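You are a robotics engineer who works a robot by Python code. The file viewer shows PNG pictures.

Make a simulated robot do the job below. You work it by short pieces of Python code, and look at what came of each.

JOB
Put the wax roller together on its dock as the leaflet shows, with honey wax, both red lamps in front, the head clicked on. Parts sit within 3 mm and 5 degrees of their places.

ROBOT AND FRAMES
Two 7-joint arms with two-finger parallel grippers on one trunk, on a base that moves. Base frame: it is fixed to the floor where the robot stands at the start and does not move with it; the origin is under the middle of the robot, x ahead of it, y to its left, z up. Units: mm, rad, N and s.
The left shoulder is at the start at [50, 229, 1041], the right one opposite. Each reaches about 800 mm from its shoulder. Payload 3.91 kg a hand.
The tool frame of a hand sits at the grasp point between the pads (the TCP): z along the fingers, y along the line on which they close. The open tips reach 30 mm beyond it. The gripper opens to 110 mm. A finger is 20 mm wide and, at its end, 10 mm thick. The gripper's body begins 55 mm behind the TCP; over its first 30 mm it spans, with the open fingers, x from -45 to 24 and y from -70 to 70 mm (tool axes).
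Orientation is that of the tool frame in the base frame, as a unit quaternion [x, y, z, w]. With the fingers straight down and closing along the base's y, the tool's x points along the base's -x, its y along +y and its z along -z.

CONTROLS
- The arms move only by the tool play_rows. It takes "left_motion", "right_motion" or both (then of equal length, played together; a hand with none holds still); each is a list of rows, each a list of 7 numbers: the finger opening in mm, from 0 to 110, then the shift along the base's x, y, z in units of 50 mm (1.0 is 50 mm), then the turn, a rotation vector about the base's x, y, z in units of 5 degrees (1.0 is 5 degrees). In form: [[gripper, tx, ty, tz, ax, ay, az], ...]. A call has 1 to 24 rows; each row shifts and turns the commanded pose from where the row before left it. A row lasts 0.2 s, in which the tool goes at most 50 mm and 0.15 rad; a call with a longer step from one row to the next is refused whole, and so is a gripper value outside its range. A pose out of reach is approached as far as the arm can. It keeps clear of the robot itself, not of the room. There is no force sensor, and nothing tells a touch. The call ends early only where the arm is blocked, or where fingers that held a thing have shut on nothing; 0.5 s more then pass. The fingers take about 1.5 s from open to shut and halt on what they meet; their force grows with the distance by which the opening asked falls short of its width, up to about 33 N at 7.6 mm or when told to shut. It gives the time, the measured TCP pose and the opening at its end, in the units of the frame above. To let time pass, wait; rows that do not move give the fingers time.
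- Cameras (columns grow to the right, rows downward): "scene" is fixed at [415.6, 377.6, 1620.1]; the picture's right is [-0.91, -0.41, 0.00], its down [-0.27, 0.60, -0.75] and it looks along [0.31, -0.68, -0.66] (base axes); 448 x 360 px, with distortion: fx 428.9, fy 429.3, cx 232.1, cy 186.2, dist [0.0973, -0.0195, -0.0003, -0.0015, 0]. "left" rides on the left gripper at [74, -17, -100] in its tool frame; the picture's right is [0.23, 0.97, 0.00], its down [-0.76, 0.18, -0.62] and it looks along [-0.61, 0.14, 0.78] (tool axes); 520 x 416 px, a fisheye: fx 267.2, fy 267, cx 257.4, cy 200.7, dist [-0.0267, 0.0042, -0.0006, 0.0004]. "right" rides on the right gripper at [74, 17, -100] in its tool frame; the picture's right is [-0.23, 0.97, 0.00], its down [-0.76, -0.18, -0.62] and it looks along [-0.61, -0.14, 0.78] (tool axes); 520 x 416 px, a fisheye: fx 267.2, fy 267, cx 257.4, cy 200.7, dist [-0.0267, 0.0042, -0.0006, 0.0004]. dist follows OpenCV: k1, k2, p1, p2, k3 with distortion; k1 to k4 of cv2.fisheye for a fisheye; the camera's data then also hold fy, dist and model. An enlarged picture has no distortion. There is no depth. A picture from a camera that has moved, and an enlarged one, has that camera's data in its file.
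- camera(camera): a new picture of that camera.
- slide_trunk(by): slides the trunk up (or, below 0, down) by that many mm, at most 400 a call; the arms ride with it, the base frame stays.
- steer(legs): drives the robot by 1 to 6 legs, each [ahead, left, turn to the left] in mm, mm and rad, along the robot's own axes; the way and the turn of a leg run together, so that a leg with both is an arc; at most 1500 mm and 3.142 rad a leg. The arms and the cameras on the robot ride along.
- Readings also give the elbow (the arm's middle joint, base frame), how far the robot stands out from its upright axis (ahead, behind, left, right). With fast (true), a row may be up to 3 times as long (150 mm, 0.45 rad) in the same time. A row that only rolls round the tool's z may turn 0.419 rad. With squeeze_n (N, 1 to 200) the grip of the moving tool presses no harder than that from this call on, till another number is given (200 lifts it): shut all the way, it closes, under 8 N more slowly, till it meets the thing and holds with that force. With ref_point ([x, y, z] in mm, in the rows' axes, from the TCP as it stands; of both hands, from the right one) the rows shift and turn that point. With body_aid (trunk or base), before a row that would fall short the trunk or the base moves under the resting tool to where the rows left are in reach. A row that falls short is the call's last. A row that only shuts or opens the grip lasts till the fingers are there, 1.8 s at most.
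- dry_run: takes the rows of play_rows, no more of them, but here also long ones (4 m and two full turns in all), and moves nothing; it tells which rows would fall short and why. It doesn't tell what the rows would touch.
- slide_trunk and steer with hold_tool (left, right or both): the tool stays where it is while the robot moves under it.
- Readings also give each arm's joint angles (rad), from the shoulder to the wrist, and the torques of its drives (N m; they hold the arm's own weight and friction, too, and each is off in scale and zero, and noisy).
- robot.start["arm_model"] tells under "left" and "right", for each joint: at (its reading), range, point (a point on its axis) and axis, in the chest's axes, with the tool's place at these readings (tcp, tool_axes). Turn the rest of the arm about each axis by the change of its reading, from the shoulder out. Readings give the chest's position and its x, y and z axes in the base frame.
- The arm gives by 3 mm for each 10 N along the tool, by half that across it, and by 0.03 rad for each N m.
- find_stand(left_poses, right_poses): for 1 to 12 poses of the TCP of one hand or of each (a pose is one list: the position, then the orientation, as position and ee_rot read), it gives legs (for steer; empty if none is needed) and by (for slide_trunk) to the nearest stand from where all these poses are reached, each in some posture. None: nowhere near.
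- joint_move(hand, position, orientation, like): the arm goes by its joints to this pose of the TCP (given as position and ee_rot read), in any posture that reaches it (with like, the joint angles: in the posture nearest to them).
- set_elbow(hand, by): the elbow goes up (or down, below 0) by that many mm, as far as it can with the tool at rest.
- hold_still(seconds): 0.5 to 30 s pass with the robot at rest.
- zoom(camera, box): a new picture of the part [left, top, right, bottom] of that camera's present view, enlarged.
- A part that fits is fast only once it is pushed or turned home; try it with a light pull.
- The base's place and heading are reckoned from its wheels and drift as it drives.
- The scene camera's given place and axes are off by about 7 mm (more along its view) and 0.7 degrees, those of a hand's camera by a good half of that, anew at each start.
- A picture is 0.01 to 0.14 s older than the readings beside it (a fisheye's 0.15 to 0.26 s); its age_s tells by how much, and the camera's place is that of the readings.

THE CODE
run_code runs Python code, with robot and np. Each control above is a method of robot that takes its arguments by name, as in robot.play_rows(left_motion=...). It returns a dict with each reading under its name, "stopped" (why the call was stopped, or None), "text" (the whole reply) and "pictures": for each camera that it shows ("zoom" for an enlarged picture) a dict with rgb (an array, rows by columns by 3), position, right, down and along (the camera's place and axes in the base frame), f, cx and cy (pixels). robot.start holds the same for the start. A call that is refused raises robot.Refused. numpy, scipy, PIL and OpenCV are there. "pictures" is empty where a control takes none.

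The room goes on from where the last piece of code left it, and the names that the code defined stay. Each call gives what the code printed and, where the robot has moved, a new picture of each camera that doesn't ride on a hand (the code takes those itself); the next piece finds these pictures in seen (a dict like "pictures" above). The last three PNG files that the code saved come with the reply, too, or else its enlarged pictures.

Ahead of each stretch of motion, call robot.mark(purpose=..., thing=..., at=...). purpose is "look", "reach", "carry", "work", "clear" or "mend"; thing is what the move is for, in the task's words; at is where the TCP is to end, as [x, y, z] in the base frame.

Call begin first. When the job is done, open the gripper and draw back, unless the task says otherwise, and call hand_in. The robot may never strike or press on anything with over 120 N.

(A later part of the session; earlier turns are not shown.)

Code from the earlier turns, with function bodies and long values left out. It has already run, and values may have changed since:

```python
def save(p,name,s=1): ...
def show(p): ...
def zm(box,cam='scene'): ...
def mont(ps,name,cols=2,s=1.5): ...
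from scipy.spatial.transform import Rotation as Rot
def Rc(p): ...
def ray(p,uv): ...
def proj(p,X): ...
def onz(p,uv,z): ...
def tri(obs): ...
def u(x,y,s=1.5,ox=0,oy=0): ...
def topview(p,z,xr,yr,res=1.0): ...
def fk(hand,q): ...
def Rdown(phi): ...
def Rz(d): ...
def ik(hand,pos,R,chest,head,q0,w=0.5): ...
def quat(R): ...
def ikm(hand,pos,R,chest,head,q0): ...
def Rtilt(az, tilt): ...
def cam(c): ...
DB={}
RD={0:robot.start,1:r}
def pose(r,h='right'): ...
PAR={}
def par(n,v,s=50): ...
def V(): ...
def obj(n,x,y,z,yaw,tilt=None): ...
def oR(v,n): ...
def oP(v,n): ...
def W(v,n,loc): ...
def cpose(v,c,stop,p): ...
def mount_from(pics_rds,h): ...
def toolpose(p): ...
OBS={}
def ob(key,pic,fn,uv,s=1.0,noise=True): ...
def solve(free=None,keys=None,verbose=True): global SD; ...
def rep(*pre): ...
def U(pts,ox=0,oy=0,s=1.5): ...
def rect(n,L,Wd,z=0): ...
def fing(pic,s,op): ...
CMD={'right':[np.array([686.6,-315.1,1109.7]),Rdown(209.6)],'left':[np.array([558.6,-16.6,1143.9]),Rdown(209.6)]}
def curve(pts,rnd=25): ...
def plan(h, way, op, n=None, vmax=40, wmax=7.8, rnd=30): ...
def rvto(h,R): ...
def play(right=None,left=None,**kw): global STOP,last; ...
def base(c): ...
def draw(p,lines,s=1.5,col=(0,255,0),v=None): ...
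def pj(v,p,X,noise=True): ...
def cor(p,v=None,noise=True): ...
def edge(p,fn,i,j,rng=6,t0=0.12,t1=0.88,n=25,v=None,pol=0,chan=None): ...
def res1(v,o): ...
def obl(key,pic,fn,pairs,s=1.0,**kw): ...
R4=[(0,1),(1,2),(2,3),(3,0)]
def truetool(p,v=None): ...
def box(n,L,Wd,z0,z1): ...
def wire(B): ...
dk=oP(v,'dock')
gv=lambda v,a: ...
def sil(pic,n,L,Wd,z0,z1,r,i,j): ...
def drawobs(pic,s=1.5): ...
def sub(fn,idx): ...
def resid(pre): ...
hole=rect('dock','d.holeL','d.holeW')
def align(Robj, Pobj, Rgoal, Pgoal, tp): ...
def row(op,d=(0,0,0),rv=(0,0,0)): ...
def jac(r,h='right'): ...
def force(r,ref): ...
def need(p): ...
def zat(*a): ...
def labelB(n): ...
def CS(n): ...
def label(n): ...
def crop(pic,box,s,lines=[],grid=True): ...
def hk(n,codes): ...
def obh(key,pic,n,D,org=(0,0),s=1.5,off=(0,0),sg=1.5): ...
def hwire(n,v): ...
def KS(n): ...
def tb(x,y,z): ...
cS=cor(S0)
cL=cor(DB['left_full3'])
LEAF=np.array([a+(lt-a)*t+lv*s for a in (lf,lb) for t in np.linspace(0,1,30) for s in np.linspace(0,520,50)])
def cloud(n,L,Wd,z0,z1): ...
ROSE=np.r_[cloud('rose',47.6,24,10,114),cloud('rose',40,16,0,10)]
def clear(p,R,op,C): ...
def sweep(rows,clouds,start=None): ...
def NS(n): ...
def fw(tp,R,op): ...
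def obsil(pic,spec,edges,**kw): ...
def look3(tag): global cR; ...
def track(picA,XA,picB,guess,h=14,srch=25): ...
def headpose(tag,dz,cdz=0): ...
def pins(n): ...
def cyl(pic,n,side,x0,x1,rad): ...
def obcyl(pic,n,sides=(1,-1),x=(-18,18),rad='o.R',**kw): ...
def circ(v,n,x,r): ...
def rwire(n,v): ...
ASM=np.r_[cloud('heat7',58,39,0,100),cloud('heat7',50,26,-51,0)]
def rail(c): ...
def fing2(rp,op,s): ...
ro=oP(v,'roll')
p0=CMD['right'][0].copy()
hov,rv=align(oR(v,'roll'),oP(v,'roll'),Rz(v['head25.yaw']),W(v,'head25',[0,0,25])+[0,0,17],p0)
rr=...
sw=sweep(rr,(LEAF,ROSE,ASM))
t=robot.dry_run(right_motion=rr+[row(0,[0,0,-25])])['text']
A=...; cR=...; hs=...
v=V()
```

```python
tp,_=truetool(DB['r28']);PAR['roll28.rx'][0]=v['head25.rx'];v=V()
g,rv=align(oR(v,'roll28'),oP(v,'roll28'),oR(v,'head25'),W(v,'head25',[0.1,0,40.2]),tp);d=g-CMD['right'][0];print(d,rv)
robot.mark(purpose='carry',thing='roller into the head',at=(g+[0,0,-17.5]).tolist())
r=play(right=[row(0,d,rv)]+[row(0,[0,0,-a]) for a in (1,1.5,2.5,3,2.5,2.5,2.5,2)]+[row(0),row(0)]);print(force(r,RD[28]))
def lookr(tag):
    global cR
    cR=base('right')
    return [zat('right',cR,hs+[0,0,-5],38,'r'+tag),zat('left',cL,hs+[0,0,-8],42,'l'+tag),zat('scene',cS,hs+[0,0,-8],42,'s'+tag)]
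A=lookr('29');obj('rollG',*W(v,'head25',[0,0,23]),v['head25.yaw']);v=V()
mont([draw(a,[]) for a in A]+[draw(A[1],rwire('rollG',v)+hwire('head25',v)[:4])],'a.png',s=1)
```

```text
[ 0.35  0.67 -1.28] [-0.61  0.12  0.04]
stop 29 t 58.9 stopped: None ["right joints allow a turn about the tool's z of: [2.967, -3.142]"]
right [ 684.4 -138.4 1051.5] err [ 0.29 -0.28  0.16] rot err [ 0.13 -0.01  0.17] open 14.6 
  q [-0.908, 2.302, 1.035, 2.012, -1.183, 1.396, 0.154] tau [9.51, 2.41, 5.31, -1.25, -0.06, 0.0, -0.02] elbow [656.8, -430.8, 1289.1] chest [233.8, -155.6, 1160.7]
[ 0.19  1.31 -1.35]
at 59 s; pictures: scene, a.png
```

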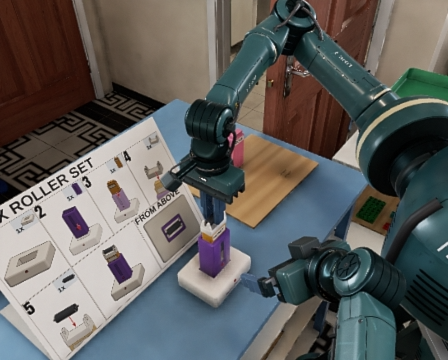

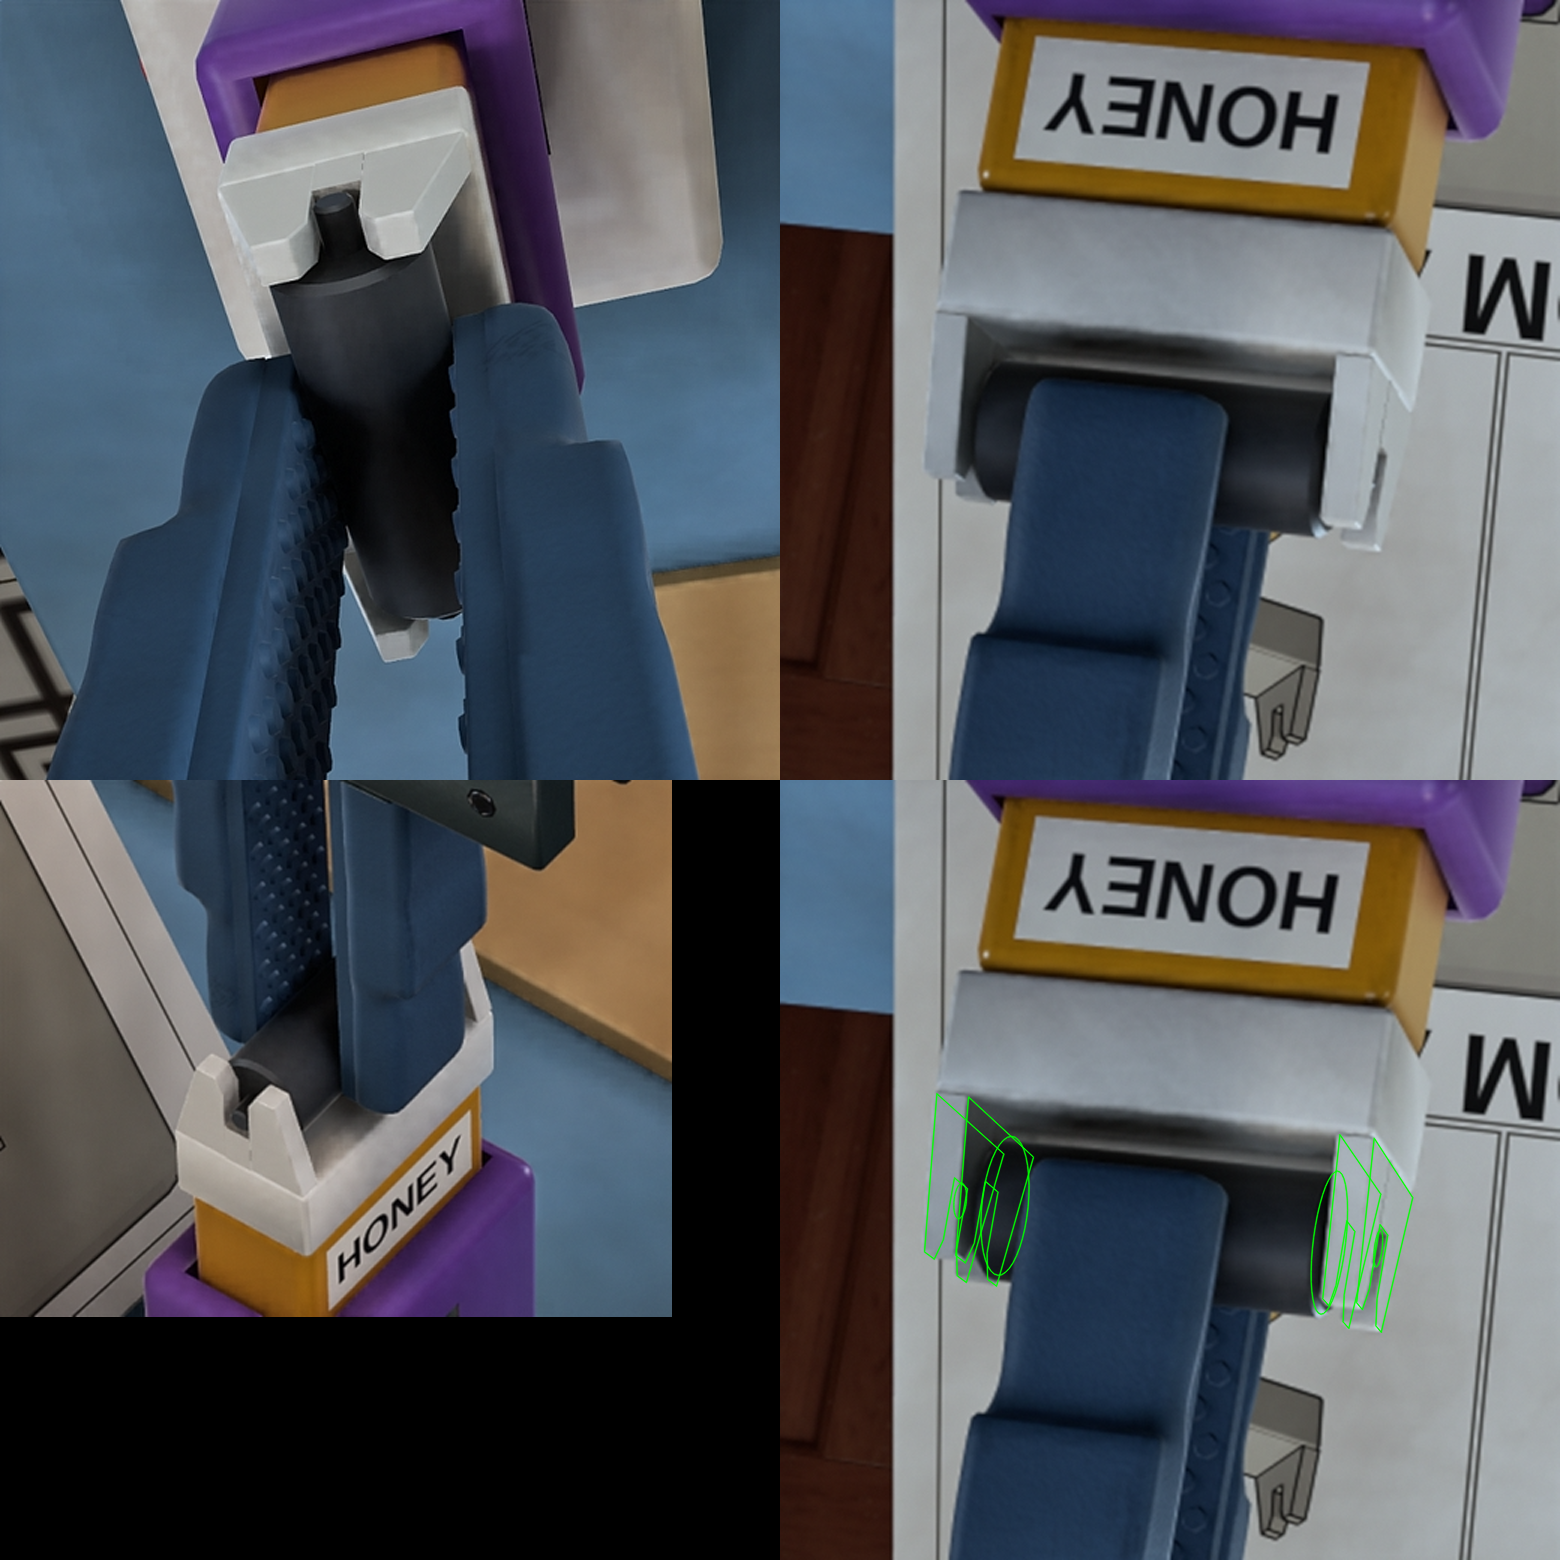

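```python
robot.mark(purpose='work',thing='press the roller home in the head',at=(CMD['right'][0]+[0,0,-1]).tolist())
r=play(right=[row(0,[0,0,-1.5]),row(0,[0,0,-2]),row(0),row(0)]);print(force(r,RD[28]))
A=lookr('30')
mont([draw(a,[]) for a in A]+[draw(A[1],rwire('rollG',v)+hwire('head25',v)[:4])],'a.png',s=1)
```

```text
stop 30 t 59.8 stopped: None ["right joints allow a turn about the tool's z of: [2.967, -3.142]"]
right [ 683.7 -137.9 1051.5] err [-0.41  0.22  3.66] rot err [ 0.21 -0.09  0.17] open 14.6 
  q [-0.909, 2.302, 1.033, 2.014, -1.187, 1.391, 0.155] tau [7.71, 2.38, 3.7, -0.77, -0.08, -0.2, 0.0] elbow [656.8, -430.8, 1289.1] chest [233.4, -155.7, 1160.8]
[-0.34  1.16  4.22]
at 60 s; pictures: scene, a.png
```

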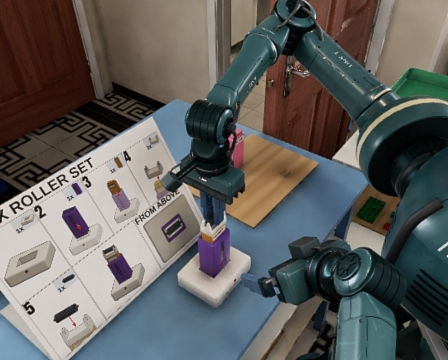

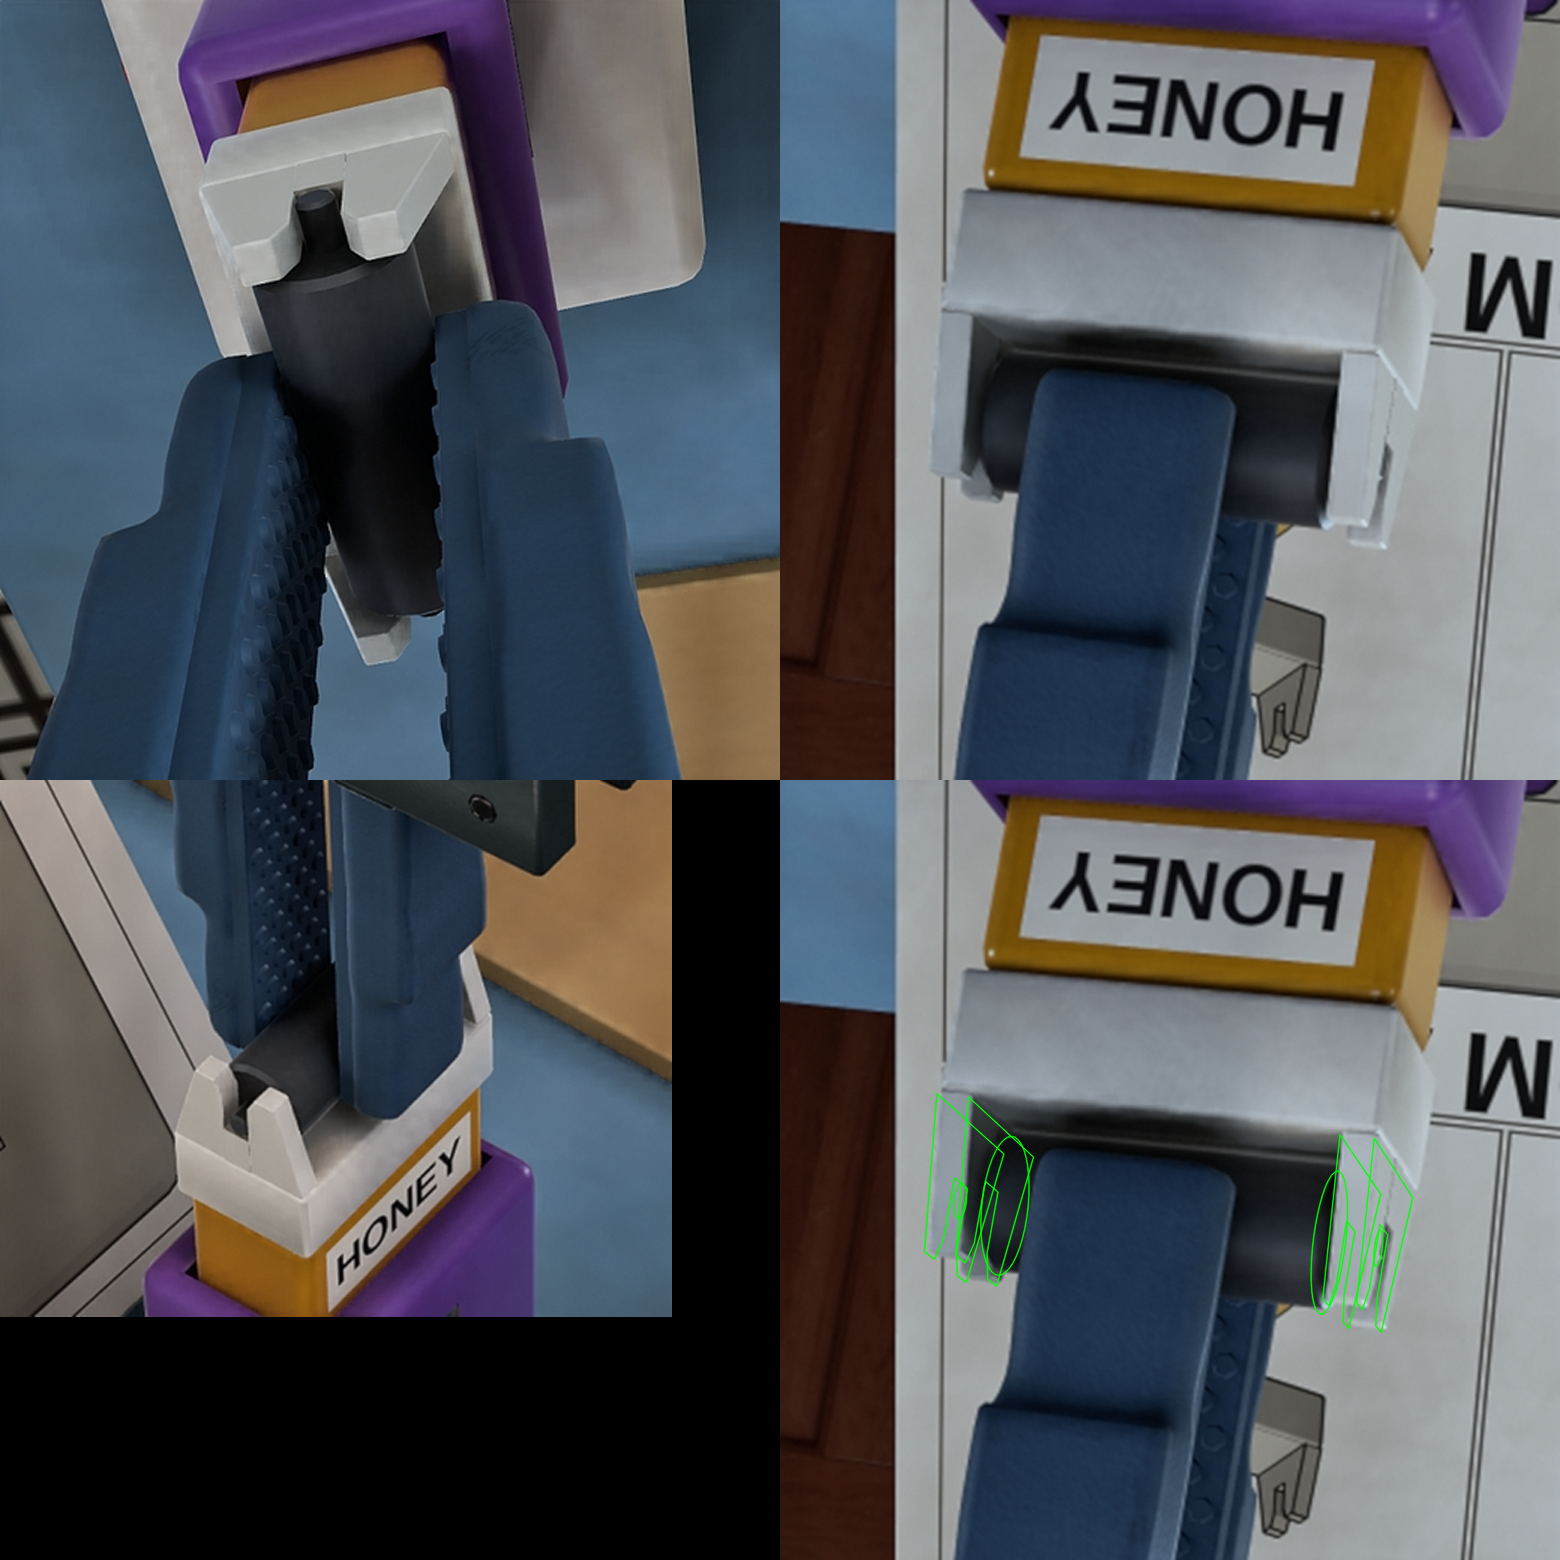

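```python
end=np.array([630,-290,1125.])
robot.mark(purpose='clear',thing='roller and finished wax roller',at=end.tolist())
r=play(right=[row(0,[0,0,2.5]),row(36)],squeeze_n=20)
p0=CMD['right'][0].copy();z0=np.zeros(3)
rr=plan('right',[(p0+[0,0,15],z0),(p0+[0,0,55],z0),(end,z0)],36,vmax=36,rnd=30)
for rw in rr[2:]: rw[0]=110.
rr+=[row(110),row(110)]
sw=sweep(rr,(LEAF,ROSE,ASM));print(sw.min(0));t=robot.dry_run(right_motion=rr)['text'];print(t)
if t.startswith('every'):
    r=play(right=rr,squeeze_n=200)
    cR=base('right')
    A=[zat('left',cL,hs+[0,0,-18],45,'l32'),zat('scene',cS,hs+[0,0,-12],42,'s32'),zat('left',cL,dk+[0,0,55],110,'l32all'),zat('scene',cS,dk+[0,0,55],95,'s32all')]
    mont([draw(A[0],[]),draw(A[1],[]),draw(A[2],[hole(v)])[::-1,::-1],draw(A[3],[hole(v)])],'a.png',s=1)
    B=[zat('right',cR,hs+[0,0,-25],60,'r32'),zat('scene',cS,oP(v,'rose')+[0,0,-50],80,'s32rose')];zat('left',cL,dk+[0,0,10],45,'l32d')
    mont([draw(B[0],[]),draw(B[1],[label('rose')(v)])],'b.png',s=1)
```

```text
stop 31 t 60.7 stopped: None ["right joints allow a turn about the tool's z of: [2.967, -3.142]"]
right [ 682.6 -139.  1049.9] err [-1.51 -0.88 -0.44] rot err [ 0.21 -0.09  0.17] open 35.8 
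  q [-0.908, 2.302, 1.031, 2.016, -1.189, 1.388, 0.157] tau [9.36, 2.66, 5.25, -1.31, -0.07, 0.01, 0.0] elbow [656.8, -430.8, 1289.1] chest [233.9, -155.6, 1160.7]
[134.13 233.82   4.57]
every row is in reach
stop 32 t 62.8 stopped: None ["right joints allow a turn about the tool's z of: [2.967, -2.967]"]
right [ 628.9 -288.7 1125.3] err [-1.1  1.3  0.3] rot err [-0.06 -0.31  0.18] open 110.3 
  q [-0.503, 1.765, 1.061, 2.297, -1.065, 1.859, 0.073] tau [4.33, 7.31, 3.98, -1.98, -0.04, -0.07, 0.02] elbow [579.8, -568.3, 1224.9] chest [233.9, -155.6, 1160.6]
Traceback (most recent call last):
  File "code58", line 15, in <module>
    B=[zat('right',cR,hs+[0,0,-25],60,'r32'),zat('scene',cS,oP(v,'rose')+[0,0,-50],80,'s32rose')];zat('left',cL,dk+[0,0,10],45,'l32d')
       ~~~^^^^^^^^^^^^^^^^^^^^^^^^^^^^^^^^^^
  File "code30", line 16, in zat
    p=_zat(*a);need(p);return p
  File "code11", line 11, in zat
    p=robot.zoom(camera=camn,box=[int(round(b)) for b in box])['pictures']['zoom']
      ~~~~~~~~~~^^^^^^^^^^^^^^^^^^^^^^^^^^^^^^^^^^^^^^^^^^^^^^
Refused: -7 is not a number from 0 to 416
at 63 s; pictures: scene, a.png
```

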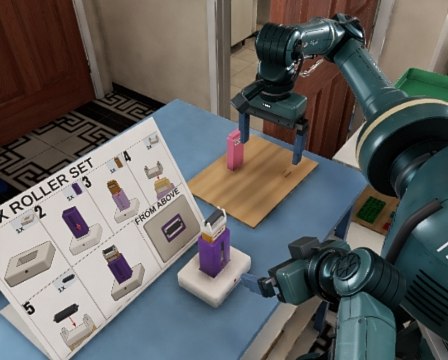

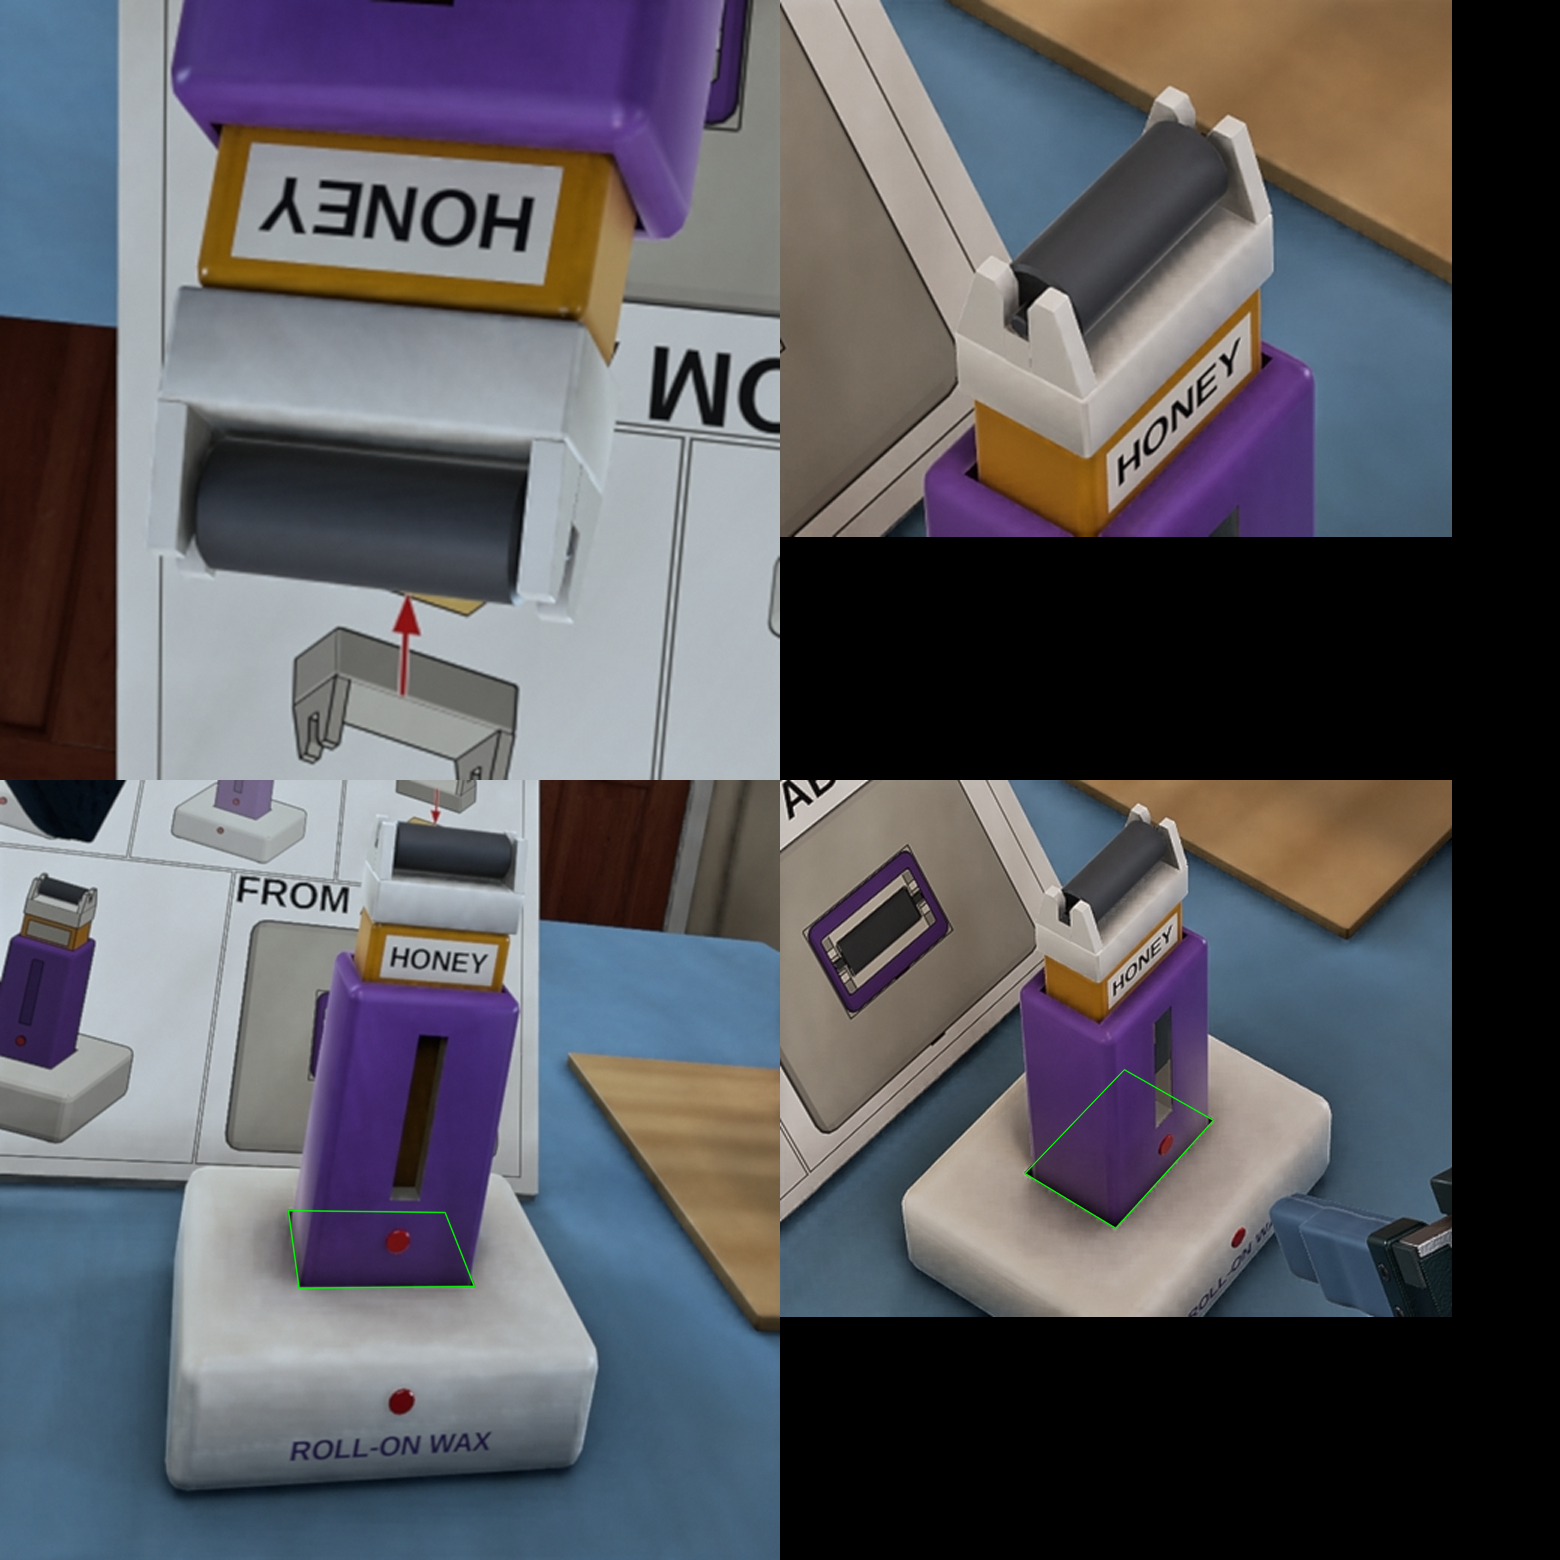

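```python
v=V();zat('left',cL,dk+[0,0,10],45,'l32d');rs=zat('scene',cS,oP(v,'rose')+[0,0,-50],80,'s32rose')
for new,old in (('heatF','heat7'),('honF','hon17'),('headF','head25'),('rollF','rollG')): obj(new,*oP(v,old),v[old+'.yaw'],tilt=3)
HF=('heatF','d.hL','d.hW',0,'d.hH','d.hr')
for rng in (6,3):
    obl('l32hole','l32d',hole,[(0,1)],rng=rng)
    obsil('l32d',HF,[(1,5,.3,.75),(3,7,.45,.75)],rng=rng);obsil('l32',HF,[(1,2)],rng=rng);obl('l32in','l32',rect('heatF','d.inL','d.inW'),[(0,1)],rng=rng)
    obsil('s32all',HF,[(1,5,.05,.7),(3,7,.05,.7)],rng=3)
    obl('l32lab','l32',label('honF'),R4,rng=rng);obl('s32lab','s32',label('honF'),R4,rng=3)
    obsil('l32',CS('honF'),[(1,5,.01,.12),(3,7,.01,.12)],rng=rng)
    obsil('l32',KS('headF'),[(4,5),(1,5,.15,.85)],rng=rng);obsil('s32',KS('headF'),[(4,5),(4,7),(1,5,.15,.85)],rng=3)
    obcyl('l32','rollF',x=(-17,15),sides=(-1,),rng=rng);obcyl('s32','rollF',x=(-14,14),rng=3)
    obh('l32h','l32','headF',{'+o+b':(566,442),'+i+b':(532,439),'-o+b':(158,401),'-i+b':(187,404)},sg=2)
    ob('s32p','s32',sub(pins('rollF'),[0]),U([(1019,324)],780),3)
    solve(free=['heatF.','honF.','headF.','rollF.','left32'],verbose=False)
v=V()
for n in ('heatF','honF','headF','rollF'):
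    print(n,(oP(v,n)-oP(v,'dock'))@oR(v,'dock'),np.degrees(Rot.from_matrix(oR(v,'dock').T@oR(v,n)).as_rotvec()))
print('heater top if seated',v['d.hH']-v['d.holeD'])
mont([draw(rs,[label('rose')(v)]),drawobs('s32')],'a.png',s=1)
```

```text
heatF [-0.3   0.21 98.59] [ 0.38 -0.18  0.03]
honF [ -0.16   0.92 128.72] [ 0.16 -0.07 -0.11]
headF [ -0.6    0.79 118.37] [ 1.81  0.34 -0.19]
rollF [ -0.48   0.97 141.79] [-0.    0.1   0.61]
heater top if seated 98.62373641736426
at 63 s; pictures: a.png
```

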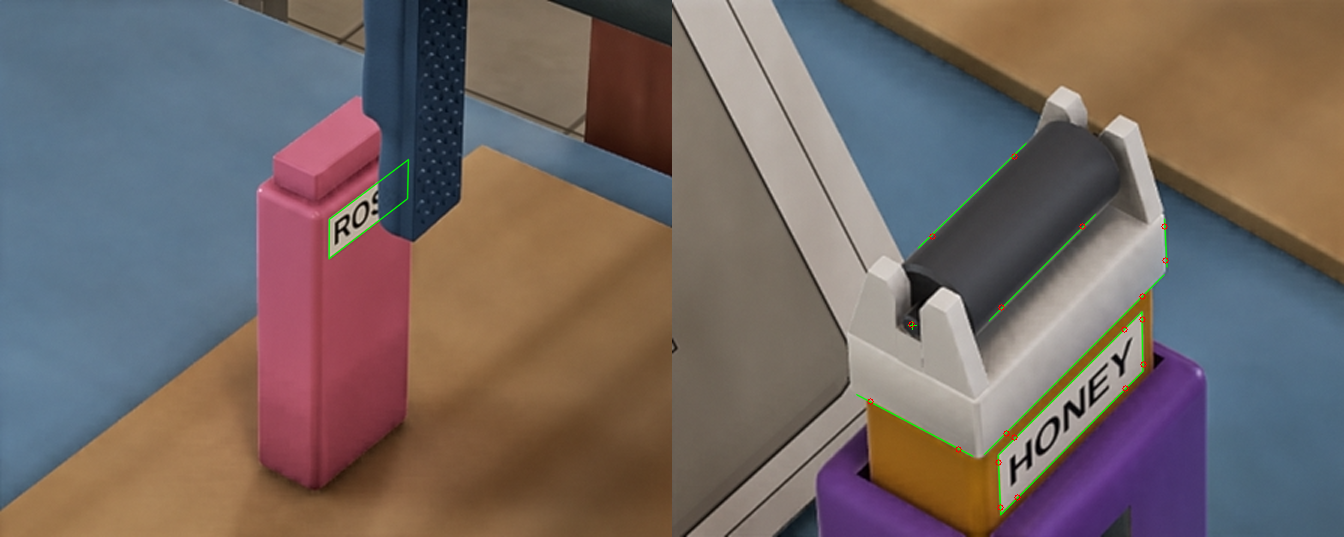

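Request:
hand_in()

```text
Handed in.
```

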